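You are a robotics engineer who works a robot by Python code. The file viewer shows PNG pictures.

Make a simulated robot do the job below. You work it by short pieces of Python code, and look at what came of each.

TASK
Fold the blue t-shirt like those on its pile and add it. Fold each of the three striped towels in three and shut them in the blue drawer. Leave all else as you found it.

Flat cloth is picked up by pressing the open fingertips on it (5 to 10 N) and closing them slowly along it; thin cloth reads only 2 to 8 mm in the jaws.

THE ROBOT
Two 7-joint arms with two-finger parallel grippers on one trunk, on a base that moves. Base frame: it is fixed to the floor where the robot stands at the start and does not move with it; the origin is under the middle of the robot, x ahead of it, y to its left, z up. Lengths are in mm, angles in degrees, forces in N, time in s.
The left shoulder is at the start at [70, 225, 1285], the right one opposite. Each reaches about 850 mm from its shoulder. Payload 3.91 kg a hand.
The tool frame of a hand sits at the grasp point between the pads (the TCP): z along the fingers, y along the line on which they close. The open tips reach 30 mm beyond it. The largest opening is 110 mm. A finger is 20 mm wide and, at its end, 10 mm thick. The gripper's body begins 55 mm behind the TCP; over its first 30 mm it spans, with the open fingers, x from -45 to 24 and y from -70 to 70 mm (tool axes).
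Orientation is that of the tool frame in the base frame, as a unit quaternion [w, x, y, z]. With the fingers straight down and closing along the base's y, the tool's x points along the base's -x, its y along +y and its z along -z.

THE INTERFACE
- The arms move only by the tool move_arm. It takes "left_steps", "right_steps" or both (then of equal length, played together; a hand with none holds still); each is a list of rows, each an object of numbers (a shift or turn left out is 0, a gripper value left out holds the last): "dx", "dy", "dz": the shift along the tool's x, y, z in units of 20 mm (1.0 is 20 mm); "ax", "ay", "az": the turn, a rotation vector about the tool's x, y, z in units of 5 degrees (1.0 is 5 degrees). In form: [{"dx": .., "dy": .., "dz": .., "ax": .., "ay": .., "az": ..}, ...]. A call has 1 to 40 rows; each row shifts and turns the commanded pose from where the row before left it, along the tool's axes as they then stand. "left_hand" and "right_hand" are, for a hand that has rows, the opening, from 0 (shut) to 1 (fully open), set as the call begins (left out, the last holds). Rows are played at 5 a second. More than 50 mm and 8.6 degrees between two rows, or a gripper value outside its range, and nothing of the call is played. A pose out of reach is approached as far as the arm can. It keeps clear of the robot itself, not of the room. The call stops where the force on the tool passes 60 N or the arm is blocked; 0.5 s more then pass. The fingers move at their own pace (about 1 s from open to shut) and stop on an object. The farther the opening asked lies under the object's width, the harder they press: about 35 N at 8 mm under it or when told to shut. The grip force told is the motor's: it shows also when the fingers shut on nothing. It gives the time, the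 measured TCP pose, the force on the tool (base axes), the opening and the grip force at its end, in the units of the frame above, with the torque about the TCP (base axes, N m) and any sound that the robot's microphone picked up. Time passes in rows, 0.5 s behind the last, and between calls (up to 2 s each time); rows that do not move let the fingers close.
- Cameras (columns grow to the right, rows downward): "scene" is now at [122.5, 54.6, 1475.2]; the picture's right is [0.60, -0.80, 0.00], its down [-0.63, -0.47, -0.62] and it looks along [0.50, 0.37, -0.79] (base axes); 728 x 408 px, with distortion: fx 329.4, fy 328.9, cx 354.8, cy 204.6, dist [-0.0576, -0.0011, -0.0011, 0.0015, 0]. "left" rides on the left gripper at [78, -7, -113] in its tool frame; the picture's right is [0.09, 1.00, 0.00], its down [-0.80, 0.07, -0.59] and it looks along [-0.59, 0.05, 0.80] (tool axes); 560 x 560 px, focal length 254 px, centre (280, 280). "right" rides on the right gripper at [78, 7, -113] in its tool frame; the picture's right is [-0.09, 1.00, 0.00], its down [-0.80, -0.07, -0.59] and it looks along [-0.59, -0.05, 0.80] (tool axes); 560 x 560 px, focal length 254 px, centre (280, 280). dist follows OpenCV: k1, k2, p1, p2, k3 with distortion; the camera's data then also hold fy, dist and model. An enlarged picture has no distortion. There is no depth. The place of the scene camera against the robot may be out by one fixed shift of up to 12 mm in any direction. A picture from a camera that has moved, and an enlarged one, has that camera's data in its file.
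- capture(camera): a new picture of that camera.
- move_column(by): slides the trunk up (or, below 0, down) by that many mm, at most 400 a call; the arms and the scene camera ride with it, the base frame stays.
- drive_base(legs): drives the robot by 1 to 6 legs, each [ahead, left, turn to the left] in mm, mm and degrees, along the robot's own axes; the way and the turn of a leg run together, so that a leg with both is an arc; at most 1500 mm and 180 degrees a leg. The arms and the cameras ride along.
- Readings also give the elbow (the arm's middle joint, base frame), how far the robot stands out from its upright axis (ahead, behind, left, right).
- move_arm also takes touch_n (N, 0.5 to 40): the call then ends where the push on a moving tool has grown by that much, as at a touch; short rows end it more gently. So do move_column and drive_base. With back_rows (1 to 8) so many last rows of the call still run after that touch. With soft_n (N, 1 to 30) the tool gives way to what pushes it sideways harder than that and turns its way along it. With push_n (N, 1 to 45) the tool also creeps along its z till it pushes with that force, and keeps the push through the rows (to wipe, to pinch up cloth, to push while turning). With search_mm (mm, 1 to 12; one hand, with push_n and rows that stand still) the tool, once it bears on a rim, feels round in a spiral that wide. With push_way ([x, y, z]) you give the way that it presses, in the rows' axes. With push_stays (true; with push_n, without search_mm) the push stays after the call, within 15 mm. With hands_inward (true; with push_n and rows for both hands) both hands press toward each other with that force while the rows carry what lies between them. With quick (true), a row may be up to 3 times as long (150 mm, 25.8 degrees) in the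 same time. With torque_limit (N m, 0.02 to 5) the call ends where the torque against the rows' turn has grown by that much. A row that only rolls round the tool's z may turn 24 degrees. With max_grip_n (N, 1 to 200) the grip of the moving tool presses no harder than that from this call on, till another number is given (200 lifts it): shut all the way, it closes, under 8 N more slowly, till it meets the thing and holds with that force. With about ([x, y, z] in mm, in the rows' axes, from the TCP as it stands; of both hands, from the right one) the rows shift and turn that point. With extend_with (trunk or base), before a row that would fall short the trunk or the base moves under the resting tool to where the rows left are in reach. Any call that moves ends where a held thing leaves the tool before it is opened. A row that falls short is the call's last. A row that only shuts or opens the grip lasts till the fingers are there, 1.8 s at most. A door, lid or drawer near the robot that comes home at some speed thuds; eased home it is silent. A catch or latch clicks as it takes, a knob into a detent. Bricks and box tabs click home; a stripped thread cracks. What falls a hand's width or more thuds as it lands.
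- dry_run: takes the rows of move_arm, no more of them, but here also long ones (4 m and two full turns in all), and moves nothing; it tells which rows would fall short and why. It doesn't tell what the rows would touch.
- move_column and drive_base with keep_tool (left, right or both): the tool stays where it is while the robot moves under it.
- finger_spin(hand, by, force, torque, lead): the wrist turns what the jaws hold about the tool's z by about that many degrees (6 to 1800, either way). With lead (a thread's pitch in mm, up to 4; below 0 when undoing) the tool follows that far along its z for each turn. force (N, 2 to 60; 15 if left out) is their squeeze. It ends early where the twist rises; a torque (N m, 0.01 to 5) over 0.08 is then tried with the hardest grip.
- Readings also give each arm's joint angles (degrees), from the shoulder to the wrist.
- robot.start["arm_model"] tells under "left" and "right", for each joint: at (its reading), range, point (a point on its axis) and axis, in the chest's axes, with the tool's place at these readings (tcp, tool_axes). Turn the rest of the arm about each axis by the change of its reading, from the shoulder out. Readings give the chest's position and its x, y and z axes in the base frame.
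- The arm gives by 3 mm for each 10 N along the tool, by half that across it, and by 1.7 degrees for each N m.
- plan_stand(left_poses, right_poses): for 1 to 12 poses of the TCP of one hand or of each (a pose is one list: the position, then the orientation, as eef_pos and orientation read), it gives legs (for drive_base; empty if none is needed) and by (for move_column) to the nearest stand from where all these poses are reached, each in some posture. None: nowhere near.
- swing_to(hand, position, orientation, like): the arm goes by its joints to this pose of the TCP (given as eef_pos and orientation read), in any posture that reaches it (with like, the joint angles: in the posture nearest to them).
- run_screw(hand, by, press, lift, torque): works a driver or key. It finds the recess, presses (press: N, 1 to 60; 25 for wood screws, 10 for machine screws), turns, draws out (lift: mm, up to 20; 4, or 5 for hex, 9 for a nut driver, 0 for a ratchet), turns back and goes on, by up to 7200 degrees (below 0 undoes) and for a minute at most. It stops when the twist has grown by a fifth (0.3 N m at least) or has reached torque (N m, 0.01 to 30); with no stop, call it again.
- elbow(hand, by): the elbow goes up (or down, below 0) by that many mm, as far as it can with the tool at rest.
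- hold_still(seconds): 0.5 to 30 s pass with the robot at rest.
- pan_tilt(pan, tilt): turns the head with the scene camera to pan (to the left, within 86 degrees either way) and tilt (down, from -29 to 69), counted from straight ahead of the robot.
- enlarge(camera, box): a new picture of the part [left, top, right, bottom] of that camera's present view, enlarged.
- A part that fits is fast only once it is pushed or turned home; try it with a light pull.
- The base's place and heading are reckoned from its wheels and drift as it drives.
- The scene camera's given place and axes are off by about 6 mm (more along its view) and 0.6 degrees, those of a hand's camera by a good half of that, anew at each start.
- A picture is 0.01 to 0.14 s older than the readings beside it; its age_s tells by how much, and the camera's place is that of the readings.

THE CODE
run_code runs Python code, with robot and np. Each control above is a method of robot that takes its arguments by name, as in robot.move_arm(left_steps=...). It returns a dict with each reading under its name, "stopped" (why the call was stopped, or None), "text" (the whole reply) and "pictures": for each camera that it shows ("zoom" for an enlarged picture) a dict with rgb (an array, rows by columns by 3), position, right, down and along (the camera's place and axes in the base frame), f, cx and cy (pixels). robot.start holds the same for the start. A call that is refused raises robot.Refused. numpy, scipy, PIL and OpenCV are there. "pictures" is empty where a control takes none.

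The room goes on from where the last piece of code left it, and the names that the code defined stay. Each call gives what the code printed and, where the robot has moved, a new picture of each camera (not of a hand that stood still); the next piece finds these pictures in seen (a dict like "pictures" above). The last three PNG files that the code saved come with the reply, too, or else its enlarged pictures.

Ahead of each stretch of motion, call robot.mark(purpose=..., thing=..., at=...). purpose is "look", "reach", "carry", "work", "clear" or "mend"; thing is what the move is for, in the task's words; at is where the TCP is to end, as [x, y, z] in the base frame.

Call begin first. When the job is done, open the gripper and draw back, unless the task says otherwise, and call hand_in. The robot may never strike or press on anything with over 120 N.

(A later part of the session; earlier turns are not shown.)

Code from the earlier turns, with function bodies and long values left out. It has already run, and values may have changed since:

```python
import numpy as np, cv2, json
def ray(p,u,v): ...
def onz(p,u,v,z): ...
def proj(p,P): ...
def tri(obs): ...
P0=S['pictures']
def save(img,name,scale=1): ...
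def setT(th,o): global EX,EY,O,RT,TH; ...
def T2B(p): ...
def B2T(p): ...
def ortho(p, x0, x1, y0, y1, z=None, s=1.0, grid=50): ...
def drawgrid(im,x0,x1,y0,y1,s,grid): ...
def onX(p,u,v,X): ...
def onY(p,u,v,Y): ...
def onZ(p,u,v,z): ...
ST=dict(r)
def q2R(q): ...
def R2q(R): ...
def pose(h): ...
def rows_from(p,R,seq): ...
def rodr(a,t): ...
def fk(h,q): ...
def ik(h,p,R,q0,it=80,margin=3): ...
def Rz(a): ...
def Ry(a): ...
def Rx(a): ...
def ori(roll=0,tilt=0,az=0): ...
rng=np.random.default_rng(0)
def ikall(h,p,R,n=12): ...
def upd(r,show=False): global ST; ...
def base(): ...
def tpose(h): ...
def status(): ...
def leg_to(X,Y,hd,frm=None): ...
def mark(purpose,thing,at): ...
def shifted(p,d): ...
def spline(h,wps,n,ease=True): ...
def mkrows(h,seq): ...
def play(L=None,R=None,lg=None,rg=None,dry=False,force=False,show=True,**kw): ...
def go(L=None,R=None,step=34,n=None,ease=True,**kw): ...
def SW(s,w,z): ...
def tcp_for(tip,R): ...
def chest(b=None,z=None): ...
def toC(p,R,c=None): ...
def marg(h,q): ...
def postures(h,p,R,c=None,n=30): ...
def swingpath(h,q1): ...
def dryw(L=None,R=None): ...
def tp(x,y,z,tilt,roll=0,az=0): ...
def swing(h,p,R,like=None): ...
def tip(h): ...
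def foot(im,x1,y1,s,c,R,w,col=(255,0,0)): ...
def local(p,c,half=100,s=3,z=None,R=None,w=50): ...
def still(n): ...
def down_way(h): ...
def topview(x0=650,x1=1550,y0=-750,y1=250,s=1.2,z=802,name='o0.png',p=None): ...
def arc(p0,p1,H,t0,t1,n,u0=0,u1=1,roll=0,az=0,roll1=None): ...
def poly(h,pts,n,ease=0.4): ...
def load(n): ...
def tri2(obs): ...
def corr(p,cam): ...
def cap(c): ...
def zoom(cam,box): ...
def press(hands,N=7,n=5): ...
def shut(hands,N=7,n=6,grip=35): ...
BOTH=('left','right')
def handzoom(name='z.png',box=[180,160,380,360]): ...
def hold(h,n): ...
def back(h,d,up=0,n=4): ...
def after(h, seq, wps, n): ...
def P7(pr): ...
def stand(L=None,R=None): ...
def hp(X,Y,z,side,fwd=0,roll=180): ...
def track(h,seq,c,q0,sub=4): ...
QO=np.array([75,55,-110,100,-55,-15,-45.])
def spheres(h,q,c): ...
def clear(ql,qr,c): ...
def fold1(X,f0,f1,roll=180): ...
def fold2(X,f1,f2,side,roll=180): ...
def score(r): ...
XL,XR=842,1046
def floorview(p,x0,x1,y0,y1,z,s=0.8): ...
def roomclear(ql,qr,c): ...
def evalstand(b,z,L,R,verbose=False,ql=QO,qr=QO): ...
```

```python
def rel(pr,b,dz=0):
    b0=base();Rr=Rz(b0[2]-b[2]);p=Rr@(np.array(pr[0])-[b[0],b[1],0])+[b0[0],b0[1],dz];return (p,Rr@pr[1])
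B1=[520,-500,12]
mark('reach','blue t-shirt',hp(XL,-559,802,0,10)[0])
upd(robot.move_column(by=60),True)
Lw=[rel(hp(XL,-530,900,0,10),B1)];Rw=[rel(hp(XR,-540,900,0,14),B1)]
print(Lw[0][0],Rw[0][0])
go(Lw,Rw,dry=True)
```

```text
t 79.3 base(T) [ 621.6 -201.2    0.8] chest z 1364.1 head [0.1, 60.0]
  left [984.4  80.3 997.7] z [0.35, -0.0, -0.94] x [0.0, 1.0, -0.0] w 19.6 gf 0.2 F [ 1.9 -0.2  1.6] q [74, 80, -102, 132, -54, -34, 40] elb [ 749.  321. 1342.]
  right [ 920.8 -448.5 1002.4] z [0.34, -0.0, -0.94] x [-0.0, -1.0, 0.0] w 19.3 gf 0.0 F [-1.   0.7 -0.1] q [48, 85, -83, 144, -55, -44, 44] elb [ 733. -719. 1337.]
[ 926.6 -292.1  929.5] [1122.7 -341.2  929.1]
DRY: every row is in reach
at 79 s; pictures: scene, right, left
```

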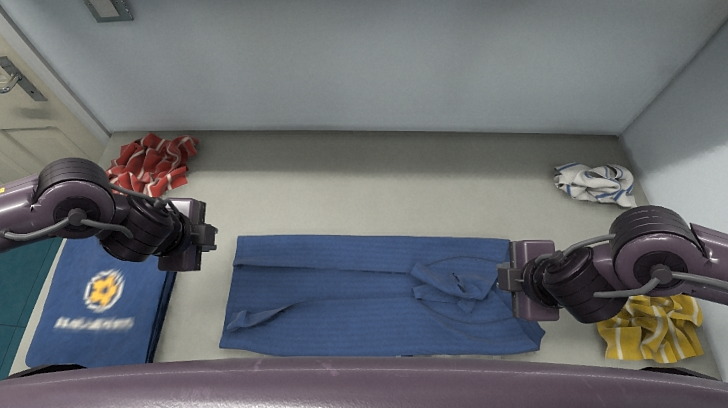

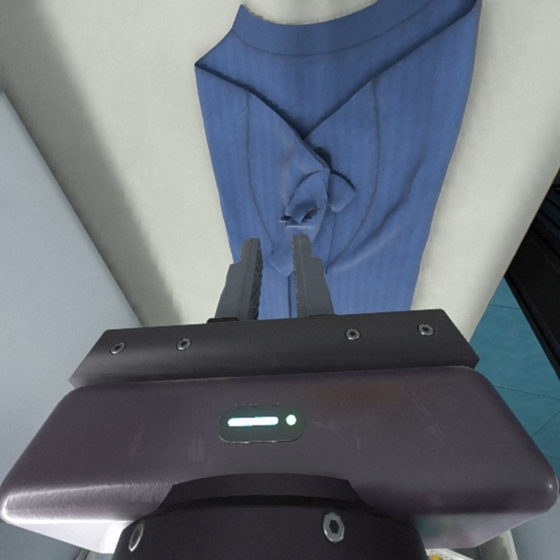

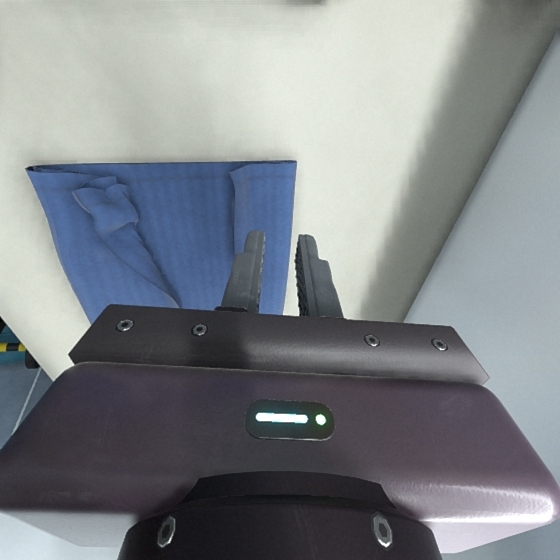

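```python
Psh=topview(750,1300,name='o1.png')
go(Lw,Rw,lg=46/110,rg=46/110)
print(ST['stands out'])
c=chest(B1,ST['chest position'][2]);print(roomclear(np.array(ST['left_joint angles']),np.array(ST['right_joint angles']),c))
```

```text
left joints allow a turn about the tool's z of: [120.0, -180.0]|right joints allow a turn about the tool's z of: [220.0, -170.0]
t 83.7 base(T) [ 621.6 -201.2    0.8] chest z 1364.1 head [0.1, 60.0]
  left [ 926.4 -292.4  931. ] z [0.17, -0.03, -0.98] x [0.97, -0.19, 0.18] w 45.8 gf 0.1 F [1.3 0.1 1.8] q [77, -8, -113, 96, -70, -25, 2] elb [ 974.  -30. 1291.]
  right [1121.2 -341.8  930.6] z [0.24, -0.05, -0.97] x [0.95, -0.19, 0.25] w 46.4 gf 0.1 F [-1.7  0.7  0.2] q [63, 36, -87, 92, -70, -34, -29] elb [ 924. -582. 1252.]
[570.0, 260.0, 280.0, 460.0]
(np.float64(122.4215547343531), np.float64(318.52732752700194), np.float64(248.67898000568857))
at 84 s; pictures: scene, right, left, o1.png
```

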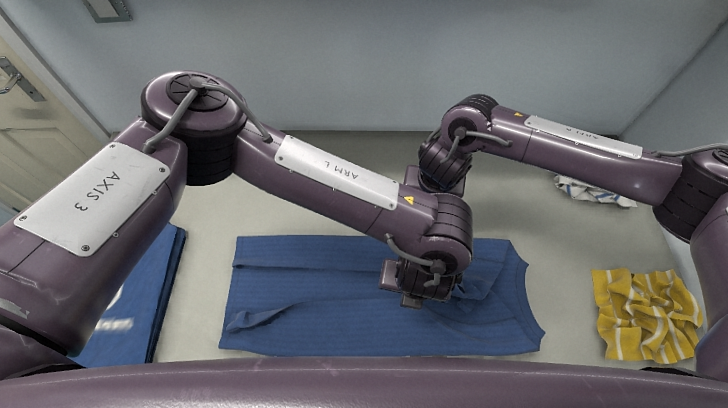

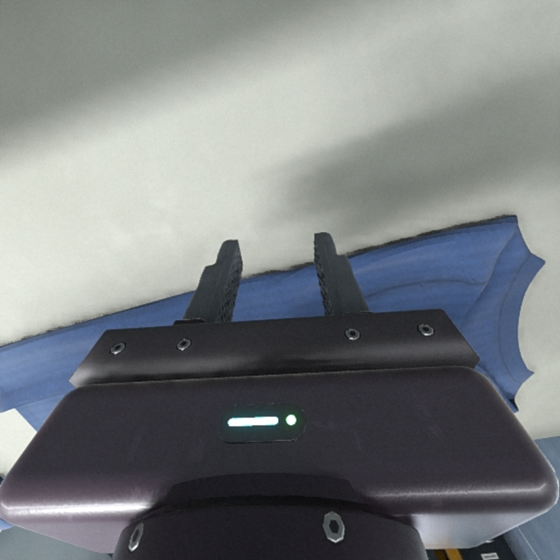

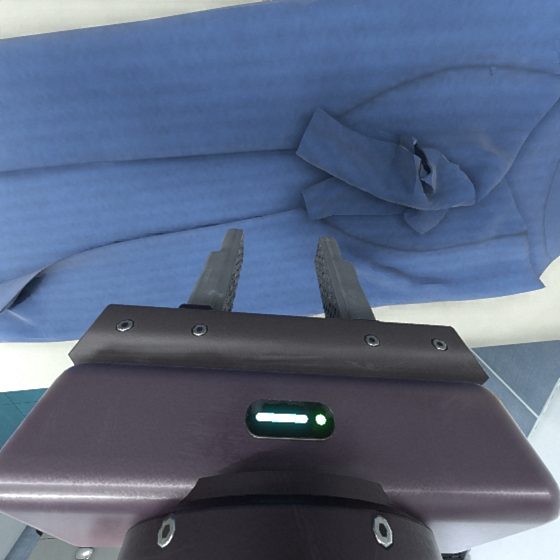

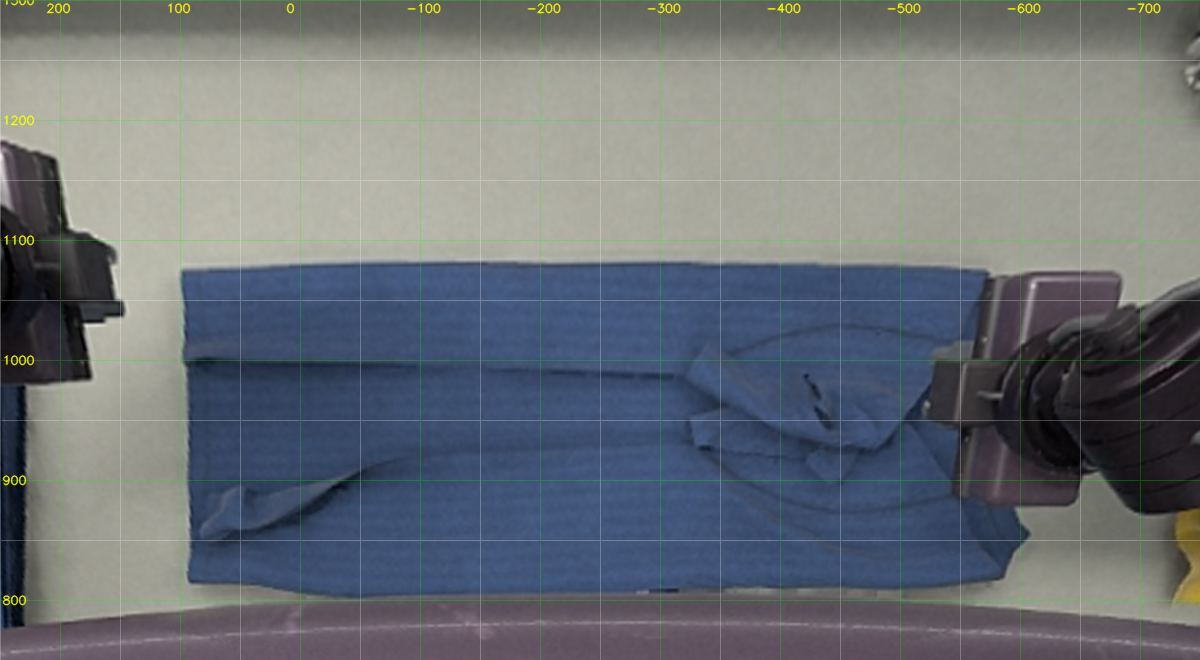

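```python
mark('reach','blue t-shirt',hp(XL,-559,802,0,10)[0])
upd(robot.drive_base(legs=[leg_to(*B1)]),True)
P4=topview(650,1450,-1050,250,s=1)
save(np.hstack([local(cap('left'),[XL,-559],z=803,R=ori(180),w=46),local(cap('right'),[XR,-559],z=803,R=ori(180),w=46)]),'z.png')
```

```text
t 86.4 base(T) [ 515.5 -492.1   12. ] chest z 1364.1 head [0.1, 60.0]
  left [ 834.8 -525.3  931.1] z [0.18, 0.0, -0.98] x [0.98, 0.0, 0.18] w 45.8 gf 0.0 F [1.4 1.6 3.2] q [77, -8, -113, 96, -71, -25, 2] elb [ 830. -257. 1291.]
  right [1036.  -535.3  930.5] z [0.24, 0.0, -0.97] x [0.97, 0.0, 0.24] w 46.4 gf 0.1 F [-1.7 -0.2  0.8] q [63, 36, -87, 92, -70, -34, -29] elb [ 889. -808. 1252.]
Traceback (most recent call last):
  File "code50", line 5, in <module>
    save(np.hstack([local(cap('left'),[XL,-559],z=803,R=ori(180),w=46),local(cap('right'),[XR,-559],z=803,R=ori(180),w=46)]),'z.png')
                    ~~~~~^^^^^^^^^^^^^^^^^^^^^^^^^^^^^^^^^^^^^^^^^^^^^
  File "code19", line 13, in local
    if R is not None: foot(im,x1,y1,s,c,R,w)
                      ~~~~^^^^^^^^^^^^^^^^^^
  File "code19", line 7, in foot
    pts=[np.array(c,float)+sg*y*a+x*b for a,b in((w/2,-10),(w/2,10),(w/2+10,10),(w/2+10,-10))]
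         ~~~~~~~~~~~~~~~~~^~~~~~~
ValueError: operands could not be broadcast together with shapes (2,) (3,)
at 86 s; pictures: scene, right, left, o0.png
```

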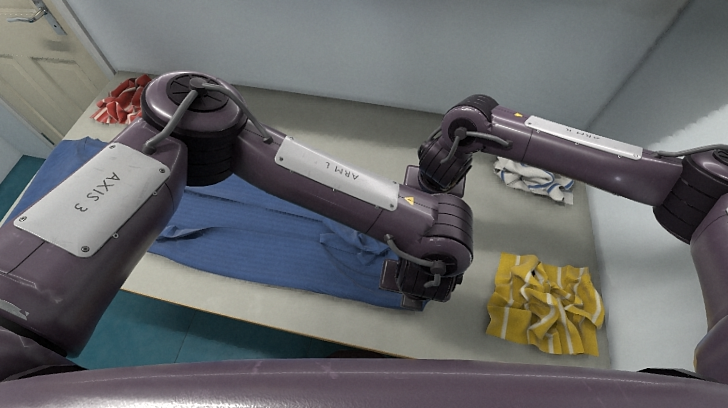

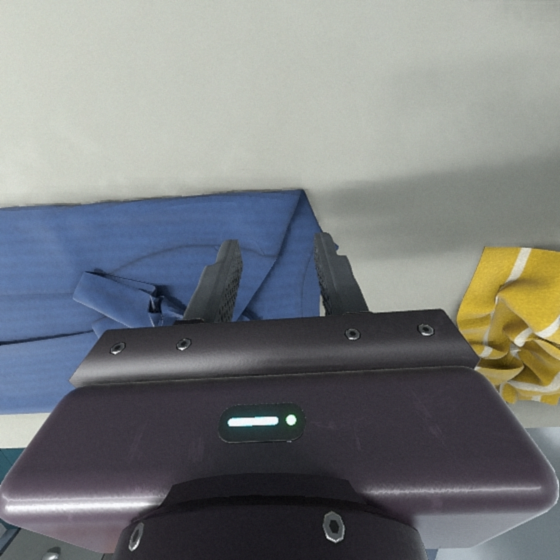

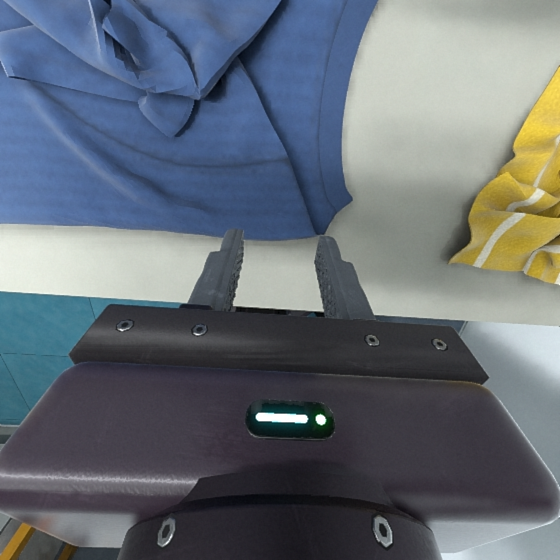

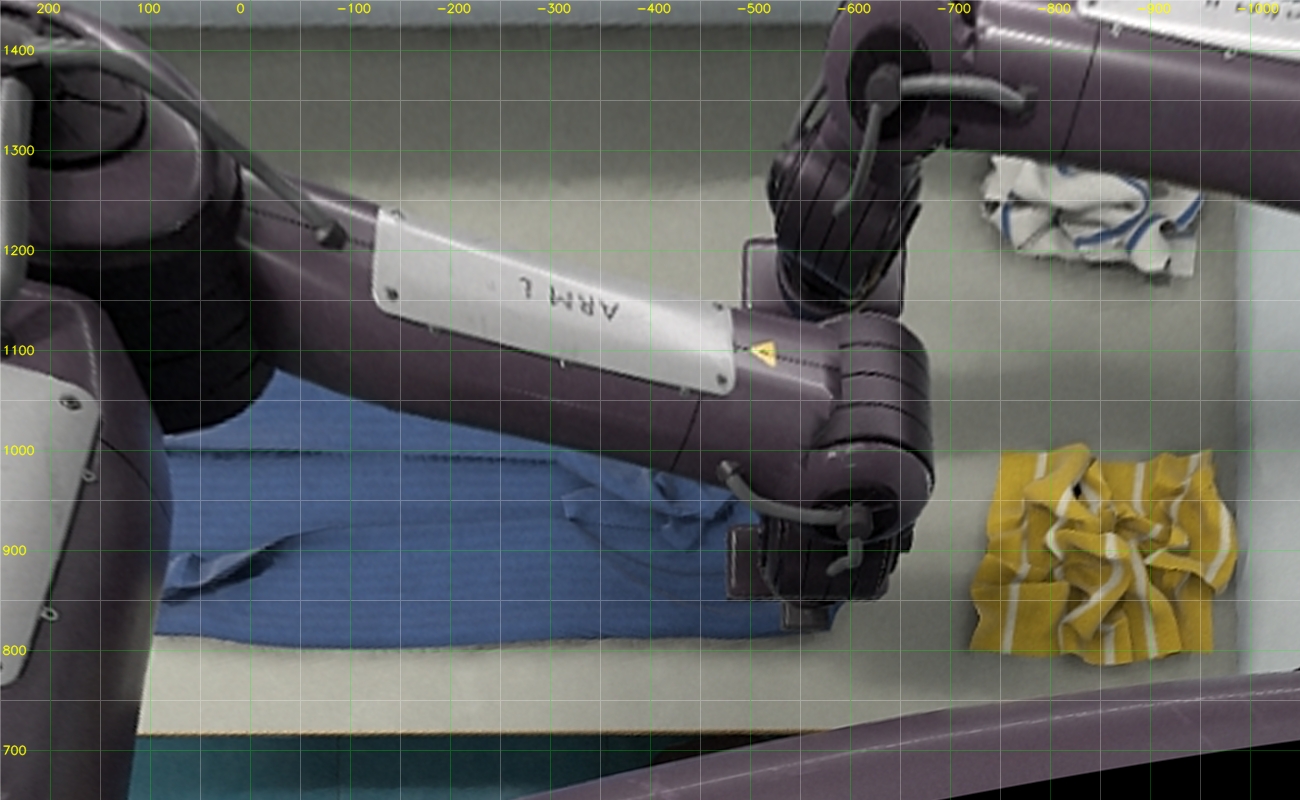

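```python
save(np.hstack([local(cap('left'),[XL,-559,0],z=803,R=ori(180),w=46),local(cap('right'),[XR,-559,0],z=803,R=ori(180),w=46)]),'z.png')
```

```text
at 86 s; pictures: z.png
```

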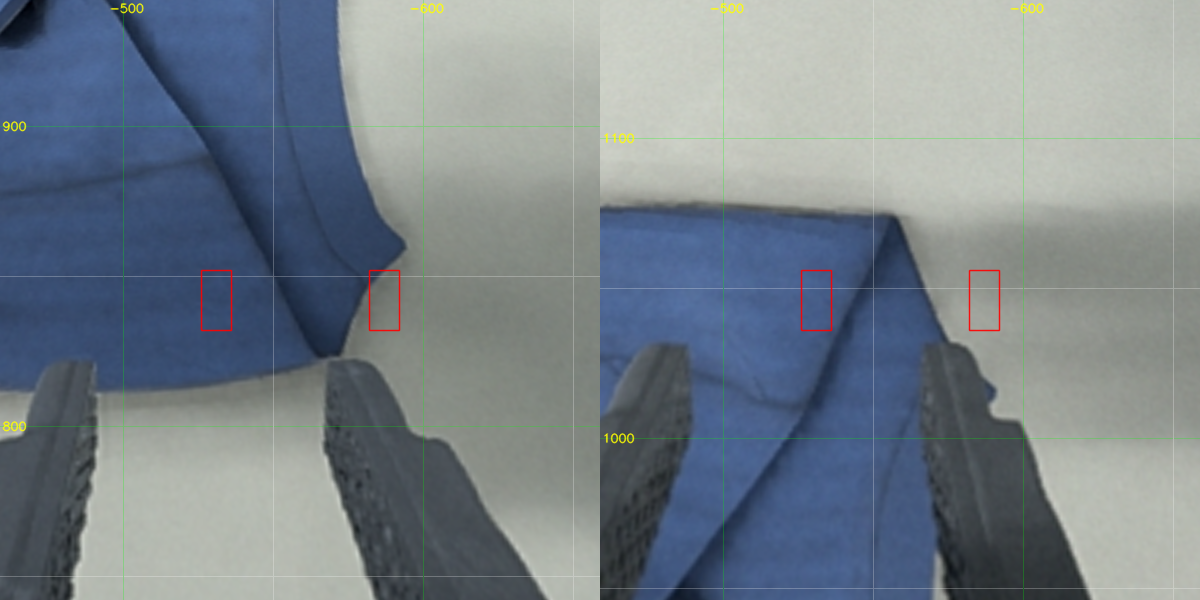

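```python
gl=[846,-544];gr=[1046,-535]
Lw=[hp(*gl,845,2,8),hp(*gl,811,2,8)];Rw=[hp(*gr,845,2,12),hp(*gr,812,2,12)]
mark('reach','blue t-shirt',Lw[-1][0])
go(Lw,Rw,n=6)
press(BOTH,n=6);print(tip('left'),tip('right'));status()
handzoom('z1.png')
shut(BOTH)
handzoom()
```

```text
left joints allow a turn about the tool's z of: [50.0, -340.0]|right joints allow a turn about the tool's z of: [310.0, -160.0]
t 88.1 base(T) [ 515.5 -492.2   12. ] chest z 1364.1 head [0.1, 60.0]
  left [ 842.1 -544.4  840.2] z [0.14, 0.04, -0.99] x [0.99, -0.0, 0.14] w 45.8 gf 0.0 F [0.6 0.3 2.9] q [64, -14, -118, 74, -63, -28, -12] elb [ 805. -291. 1228.]
  right [1040.  -534.9  840.6] z [0.21, 0.03, -0.98] x [0.98, -0.01, 0.21] w 46.4 gf 0.1 F [-1.5  0.6  1.3] q [56, 32, -91, 78, -54, -31, -42] elb [ 879. -791. 1218.]
left joints allow a turn about the tool's z of: [40.0, -340.0]|right joints allow a turn about the tool's z of: [300.0, -160.0]
[ 845.4 -542.9  806.6] [1046.9 -534.2  805.7]
t 89.6 base(T) [ 515.5 -492.2   12. ] chest z 1364.2 head [0.1, 60.0]
  left [ 841.2 -543.9  836.3] z [0.14, 0.04, -0.99] x [0.99, -0.0, 0.14] w 45.8 gf 0.1 F [0.9 0.7 2.9] q [63, -14, -118, 74, -63, -28, -12] elb [ 804. -292. 1226.]
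  right [1040.6 -535.3  835. ] z [0.21, 0.04, -0.98] x [0.98, -0.0, 0.21] w 46.4 gf 0.0 F [-1.4 -0.   3.8] q [56, 32, -91, 77, -53, -31, -43] elb [ 879. -790. 1216.]
left joints allow a turn about the tool's z of: [40.0, -340.0]|right joints allow a turn about the tool's z of: [300.0, -160.0]
t 92.7 base(T) [ 515.5 -492.2   12. ] chest z 1364.2 head [0.1, 60.0]
  left [ 842.  -542.8  835. ] z [0.14, 0.03, -0.99] x [0.99, -0.0, 0.14] w 2.5 gf 34.6 F [2.5 4.1 7.1] q [63, -14, -118, 73, -62, -28, -13] elb [ 804. -292. 1226.]
  right [1040.4 -533.   835.6] z [0.21, 0.04, -0.98] x [0.98, -0.0, 0.21] w 5.2 gf 24.5 F [-2.2  2.   6.9] q [56, 32, -91, 77, -52, -31, -43] elb [ 878. -789. 1216.]
left tip [ 846.2 -541.8  805.3]
right tip [1046.8 -531.9  806.3]
at 93 s; pictures: scene, right, left, z1.png, z.png
```

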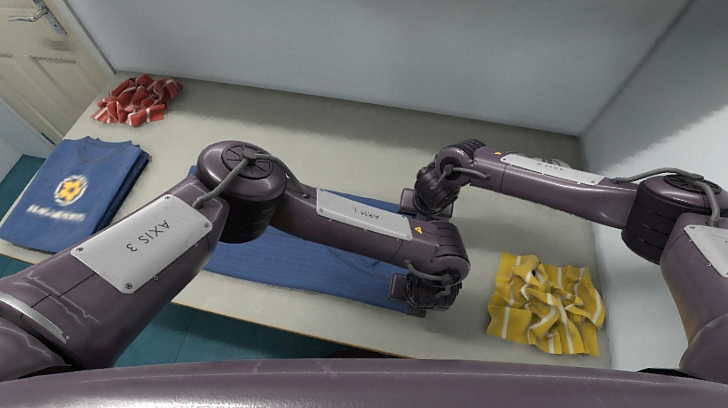

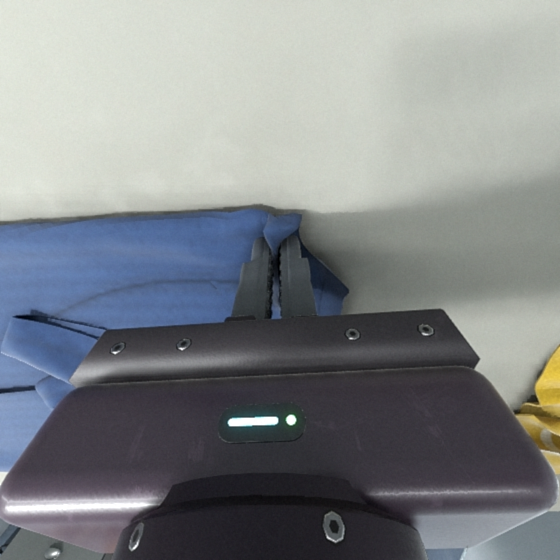

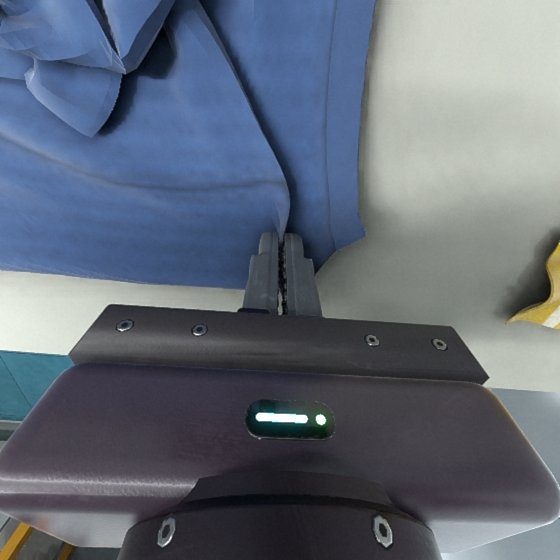

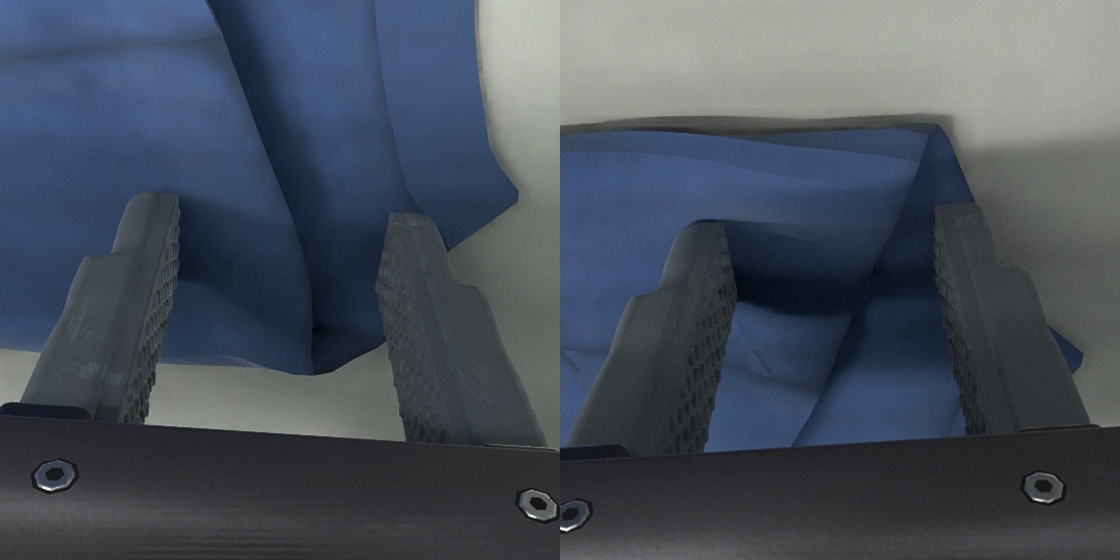

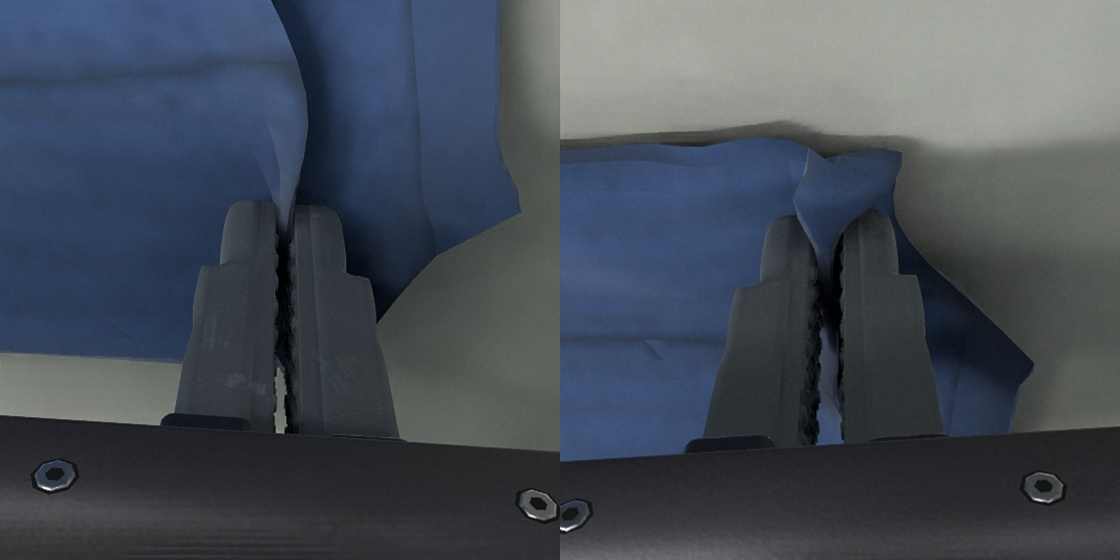

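```python
mark('mend','blue t-shirt',hp(846,-545,806,4,5)[0])
La=after('left',hold('left',4),[hp(846,-546,808,4,5)],[2])
play(La,None,lg=46/110)
def press(hands,N=7,n=5,need=5.5):
    for k in range(3):
        upd(robot.move_arm(**{h+'_steps':still(n) for h in hands},push_n=N,push_way=down_way(hands[0])),False)
        F=[ST[h+'_wrist_force'][2] for h in hands];print('press',F,[tip(h) for h in hands])
        if min(F)>=need: break
        n=4
press(('left',),N=9,n=7,need=7)
handzoom('z1.png')
```

```text
left joints allow a turn about the tool's z of: [30.0, -190.0]
t 95.8 base(T) [ 515.5 -492.2   12. ] chest z 1363.5 head [0.1, 60.0]
  left [ 842.3 -549.4  836.9] z [0.08, 0.07, -0.99] x [1.0, -0.01, 0.08] w 46.4 gf 0.1 F [0.4 0.8 0.7] q [60, -16, -114, 68, -68, -27, -16] elb [ 796. -303. 1216.]
  right [1040.5 -533.2  835.6] z [0.21, 0.04, -0.98] x [0.98, -0.0, 0.21] w 5.2 gf 24.7 F [-2.1  2.3  6.7] q [56, 32, -91, 77, -53, -31, -43] elb [ 879. -789. 1216.]
left joints allow a turn about the tool's z of: [20.0, -190.0]
press [7.3] [array([ 845.8, -547.3,  804.6])]
at 97 s; pictures: scene, left, z1.png
```

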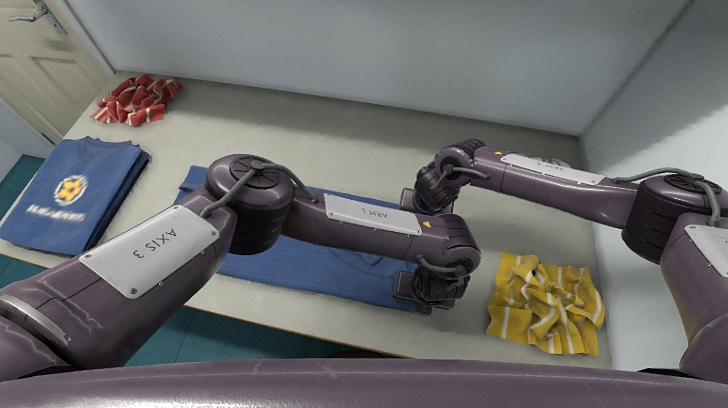

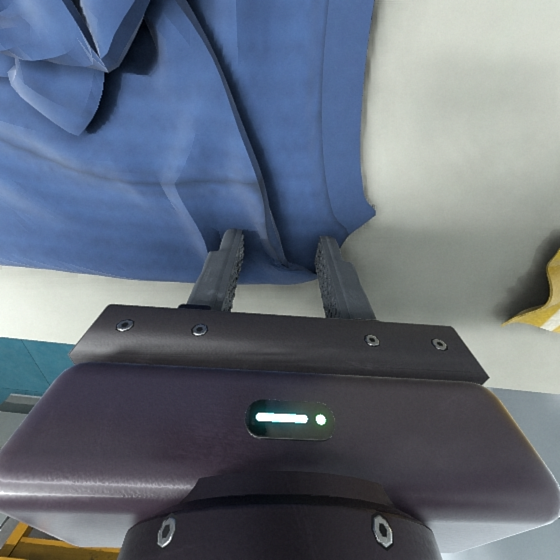

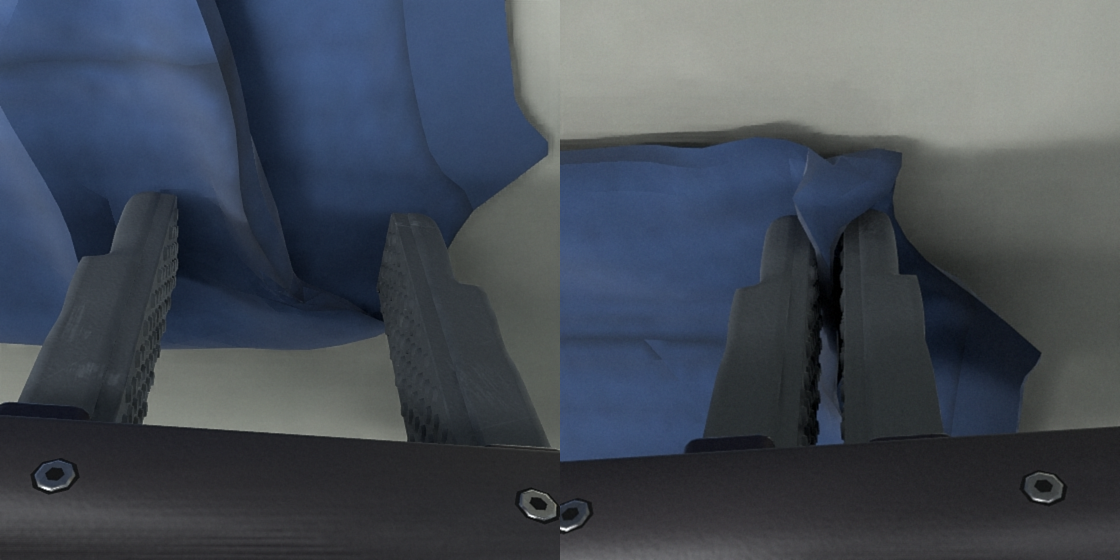

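```python
shut(('left',),N=9)
handzoom()
```

```text
left joints allow a turn about the tool's z of: [20.0, -190.0]
t 101.8 base(T) [ 515.5 -492.2   12. ] chest z 1363.6 head [0.1, 60.0]
  left [ 843.7 -549.4  834.6] z [0.08, 0.07, -0.99] x [1.0, -0.01, 0.08] w 2.9 gf 23.9 F [0.9 1.6 8.8] q [60, -16, -114, 67, -68, -27, -17] elb [ 795. -306. 1215.]
  right [1040.6 -533.1  835.6] z [0.21, 0.04, -0.98] x [0.98, -0.0, 0.21] w 5.2 gf 24.4 F [-1.9  1.8  6.7] q [56, 32, -91, 77, -52, -31, -43] elb [ 879. -789. 1216.]
left tip [ 846.2 -547.2  804.8]
at 102 s; pictures: scene, left, z.png
```

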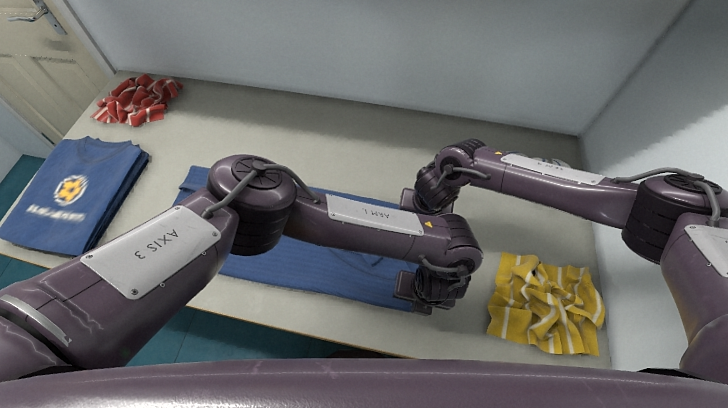

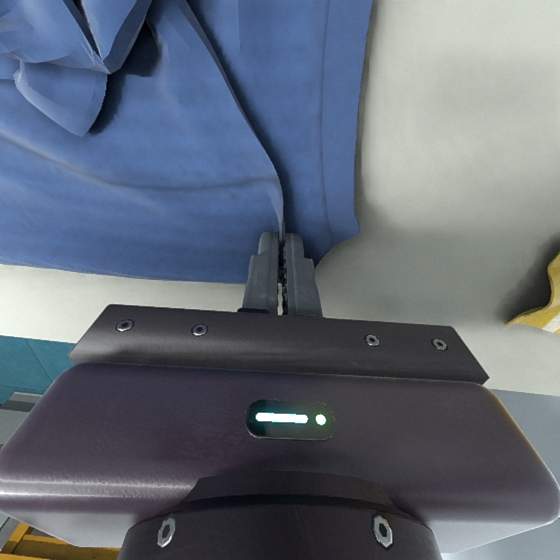

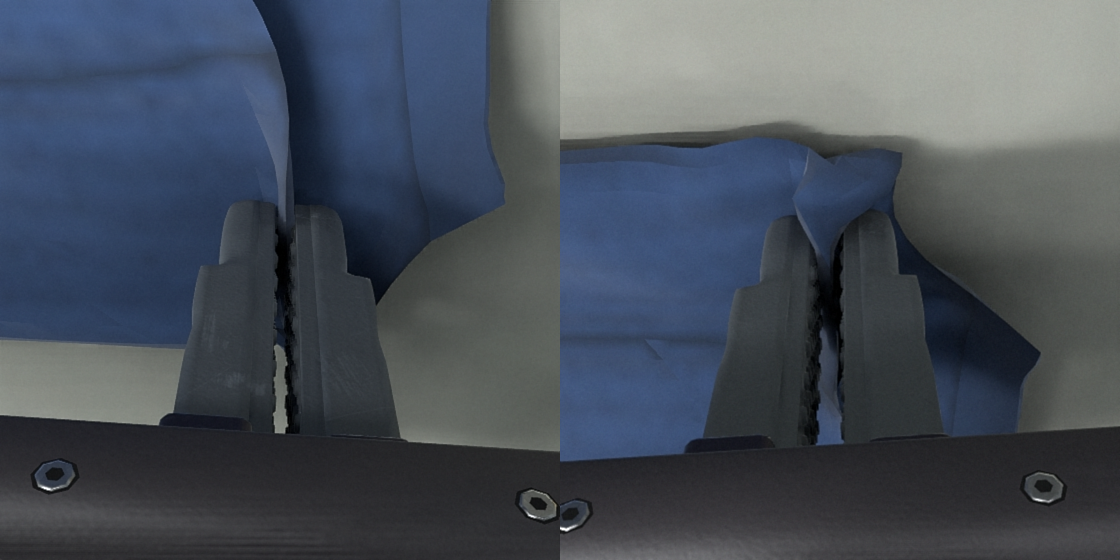

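```python
def hq(side,fwd,roll=180): return Rx(side)@ori(roll,fwd)
La=poly('left',[(0.12,[846,-524,830],hq(0,6)),(1,[846,-338,1010],hq(-10,12))],14)
Ra=poly('right',[(0.12,[1046,-511,830],hq(0,13)),(1,[1046,-330,1010],hq(-10,17))],14)
mark('work','blue t-shirt',La[-1][0])
play(La,Ra)
```

```text
left joints allow a turn about the tool's z of: [160.0, -190.0]|right joints allow a turn about the tool's z of: [180.0, -130.0]
t 105.8 base(T) [ 515.5 -492.2   12. ] chest z 1368.8 head [0.1, 60.0]
  left [ 837.3 -331.  1035.4] z [0.21, -0.17, -0.96] x [0.98, 0.04, 0.2] w 2.5 gf 23.1 F [2.5 2.2 2.4] q [84, 46, -102, 131, -66, -22, -21] elb [ 713.  -13. 1343.]
  right [1038.8 -325.5 1034.9] z [0.29, -0.18, -0.94] x [0.96, 0.05, 0.28] w 5.2 gf 23.6 F [-1.3  1.7 -1.5] q [90, -14, -110, 55, -82, -7, -9] elb [ 895. -550. 1363.]
at 106 s; pictures: scene, right, left
```

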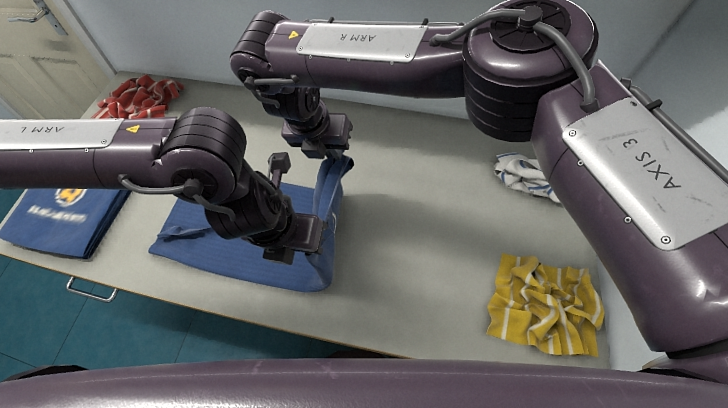

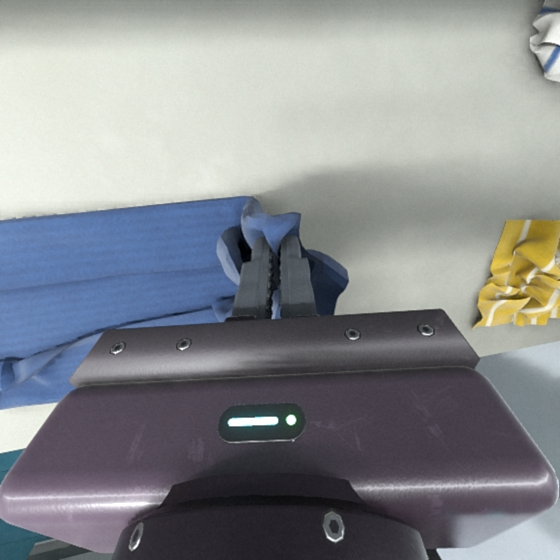

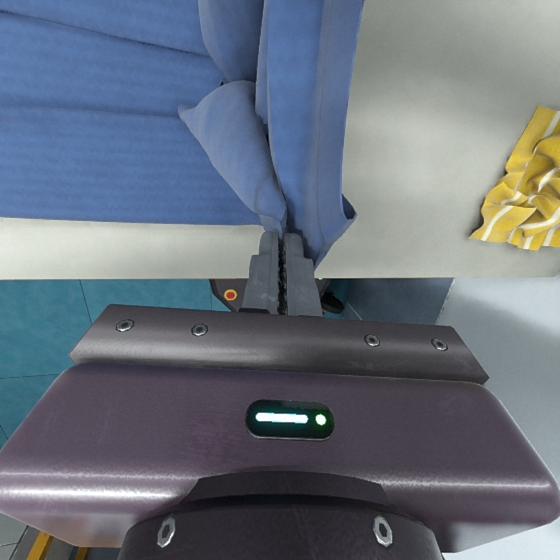

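```python
b=base()
mark('work','blue t-shirt',tpose('left')[0]+[0,185,0])
upd(robot.drive_base(legs=[leg_to(b[0],b[1]+185,b[2])]),True)
for bb in([512,-75,20],[510,-40,15],[505,-15,12],[515,0,10]):
    print(bb,evalstand(bb,1368,[tpose('left'),hp(846,-40,920,-24,12),hp(846,72,825,-38,12)],[tpose('right'),hp(1046,-40,920,-22,17),hp(1046,76,825,-34,18)]))
```

```text
t 108.6 base(T) [ 516.8 -312.9   12.5] chest z 1368.8 head [0.1, 60.0]
  left [ 837.1 -149.4 1035. ] z [0.21, -0.18, -0.96] x [0.98, 0.05, 0.2] w 2.5 gf 23.5 F [1.2 1.2 1.8] q [84, 46, -102, 131, -66, -22, -21] elb [ 709.  168. 1342.]
  right [1038.3 -142.4 1035. ] z [0.29, -0.18, -0.94] x [0.96, 0.05, 0.28] w 5.2 gf 24.1 F [-2.3  1.  -2.3] q [90, -14, -110, 55, -82, -7, -9] elb [ 896. -368. 1363.]
[512, -75, 20] [0, 12, 8, 3, 14, 64, 576, 319, 176]
[510, -40, 15] [0, 7, 7, 3, 15, 68, 577, 319, 176]
[505, -15, 12] [0, 5, 7, 3, 15, 69, 581, 319, 176]
[515, 0, 10] [0, 0, 6, 3, 17, 69, 581, 319, 176]
at 109 s; pictures: scene, right, left
```

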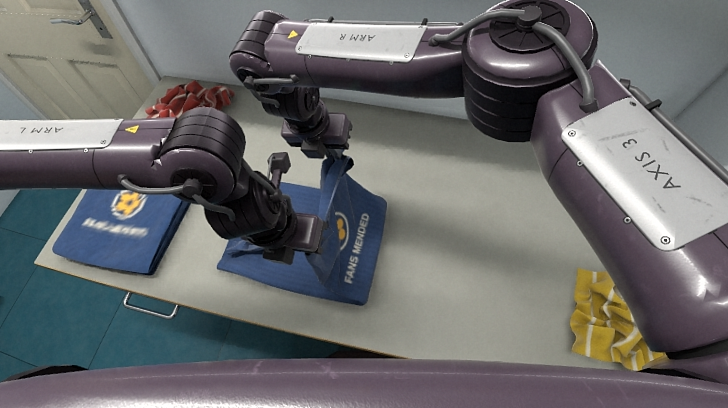

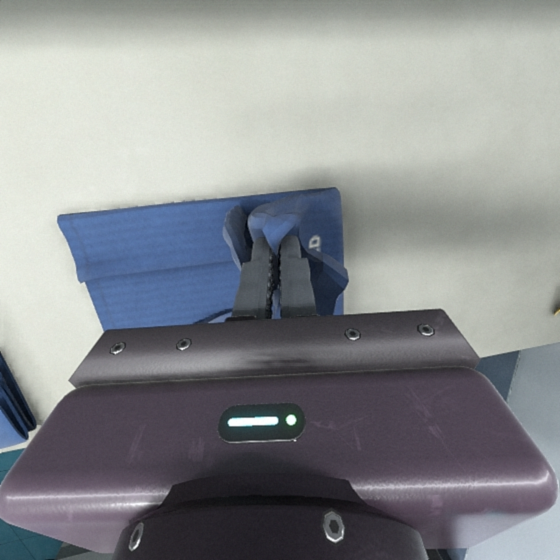

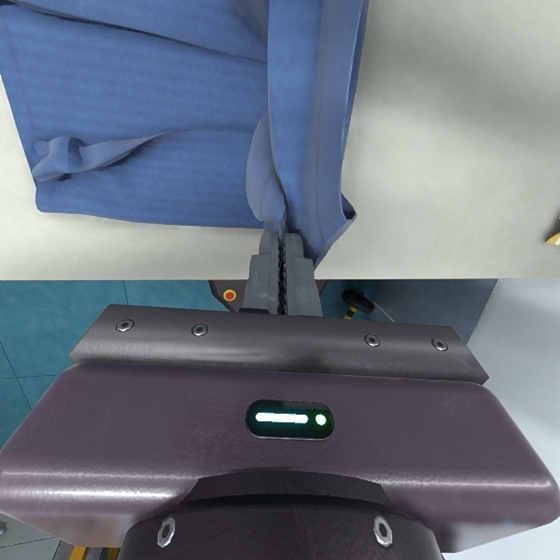

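```python
mark('work','blue t-shirt',tpose('left')[0])
upd(robot.drive_base(legs=[leg_to(515,8,10)],keep_tool='both'),True)
P4=topview(650,1450,-450,700,s=1.1)
save(np.hstack([ortho(cap('left'),750,1150,-300,200,z=804,s=1.4),ortho(cap('right'),750,1150,-300,200,z=804,s=1.4)]),'z.png')
```

```text
t 117.0 base(T) [520.2   0.1  10. ] chest z 1367.7 head [0.1, 60.0]
  left [ 836.4 -159.  1035.2] z [0.21, -0.17, -0.96] x [0.98, 0.05, 0.2] w 2.5 gf 23.4 F [2.6 1.6 3.1] q [81, -19, -98, 90, -76, -22, 9] elb [ 834.  167. 1321.]
  right [1037.1 -152.2 1034.8] z [0.28, -0.18, -0.94] x [0.96, 0.05, 0.28] w 5.2 gf 24.3 F [-1.8  0.4 -0.6] q [97, 44, -114, 108, -75, -20, -18] elb [ 880. -361. 1388.]
at 118 s; pictures: scene, right, left, o0.png, z.png
```

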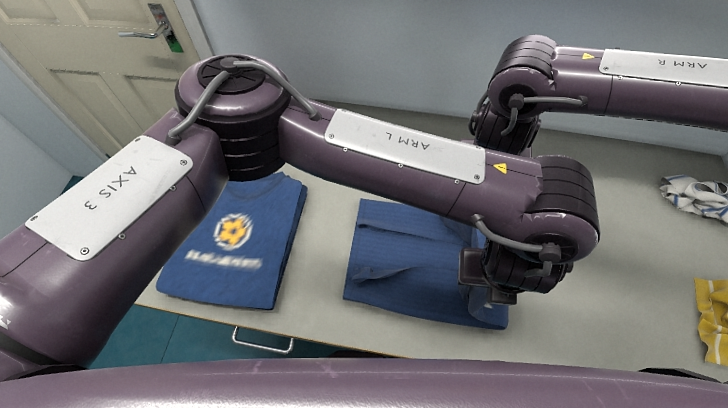

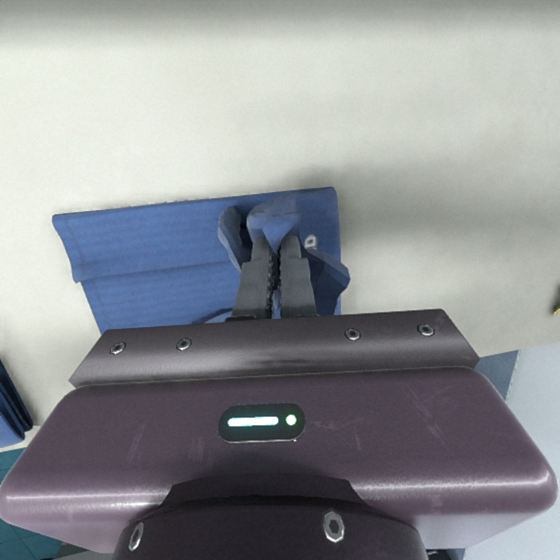

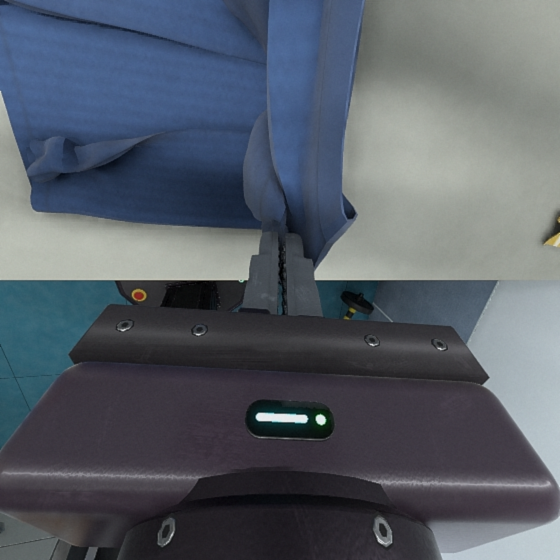

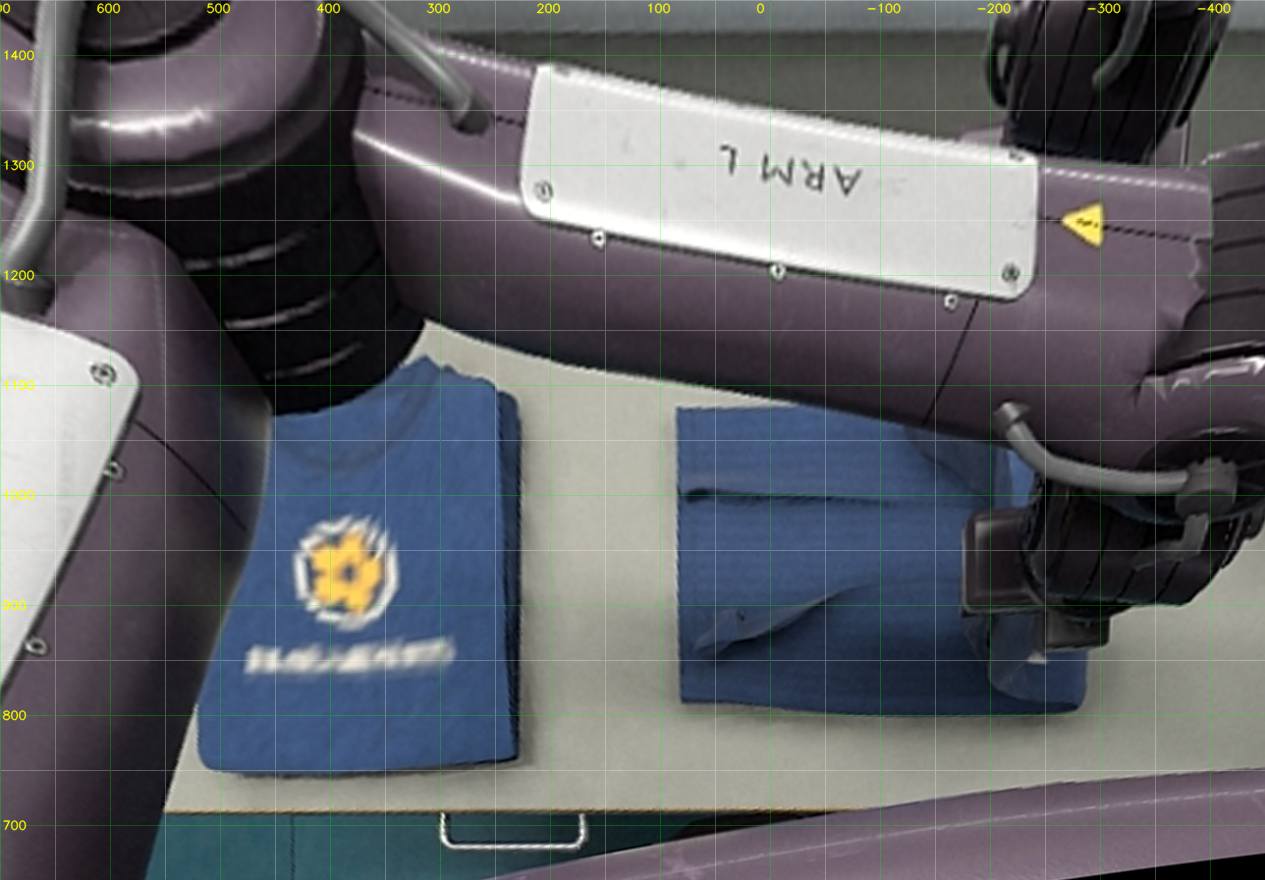

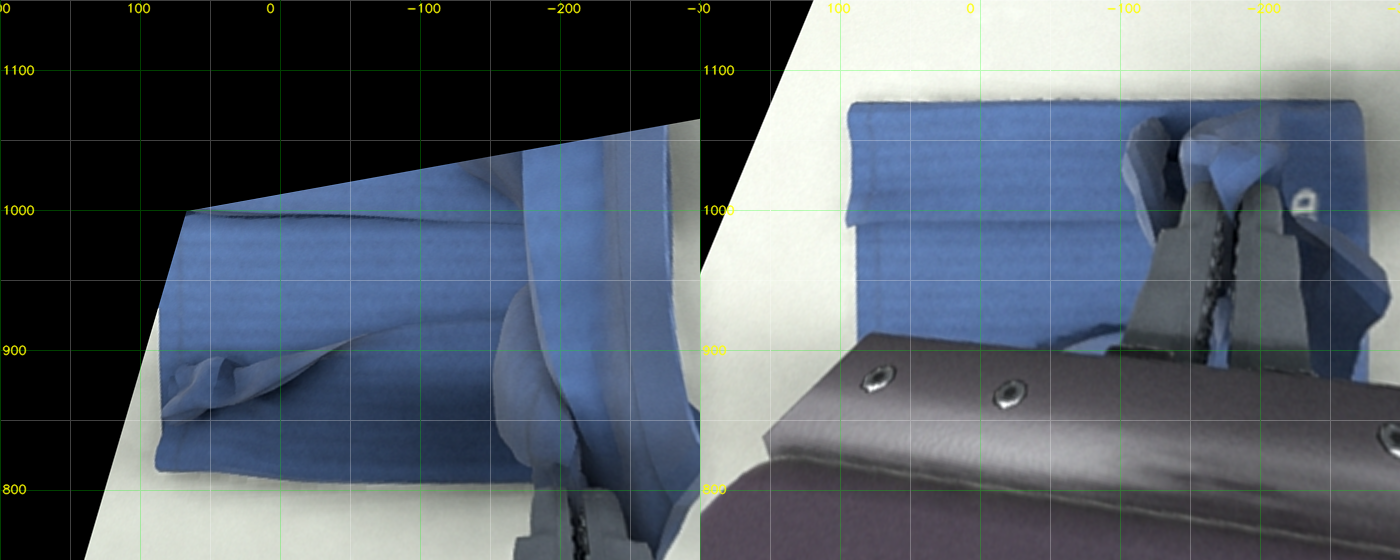

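```python
La=poly('left',[(1,[843,36,830],hq(-40,12))],14)
Ra=poly('right',[(1,[1046,40,830],hq(-36,18))],14)
play(La,Ra,dry=True)
mark('work','blue t-shirt',La[-1][0])
play(La,Ra)
P4=topview(650,1250,-400,250,s=1.6)
```

```text
DRY: right hand would fall short: row 12 (row 12: the arm would meet the robot's body; short by 10.0 mm and 1.0 degrees; no clear posture reaches the last pose from here; it does with the base 0.0 mm ahead and 100.0 to the left and the trunk moved by -150.0; it does with the tool turned by [24.0, -5.0, 18.0] degrees about the base axes; with extend_with the robot looks for a place from which the rows are in reach)
DRY: right hand would fall short: row 12 (row 12: the arm would meet the robot's body; short by 10.0 mm and 1.0 degrees; no clear posture reaches the last pose from here; it does with the base 0.0 mm ahead and 100.0 to the left and the trunk moved by -150.0; it does with the tool turned by [24.0, -5.0, 18.0] degrees about the base axes; with extend_with the robot looks for a place from which the rows are in reach)
Traceback (most recent call last):
  File "code58", line 6, in <module>
    play(La,Ra)
    ~~~~^^^^^^^
  File "code13", line 26, in play
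    if not dry: raise RuntimeError('not in reach')
                ^^^^^^^^^^^^^^^^^^^^^^^^^^^^^^^^^^
RuntimeError: not in reach
at 118 s; pictures: scene
```

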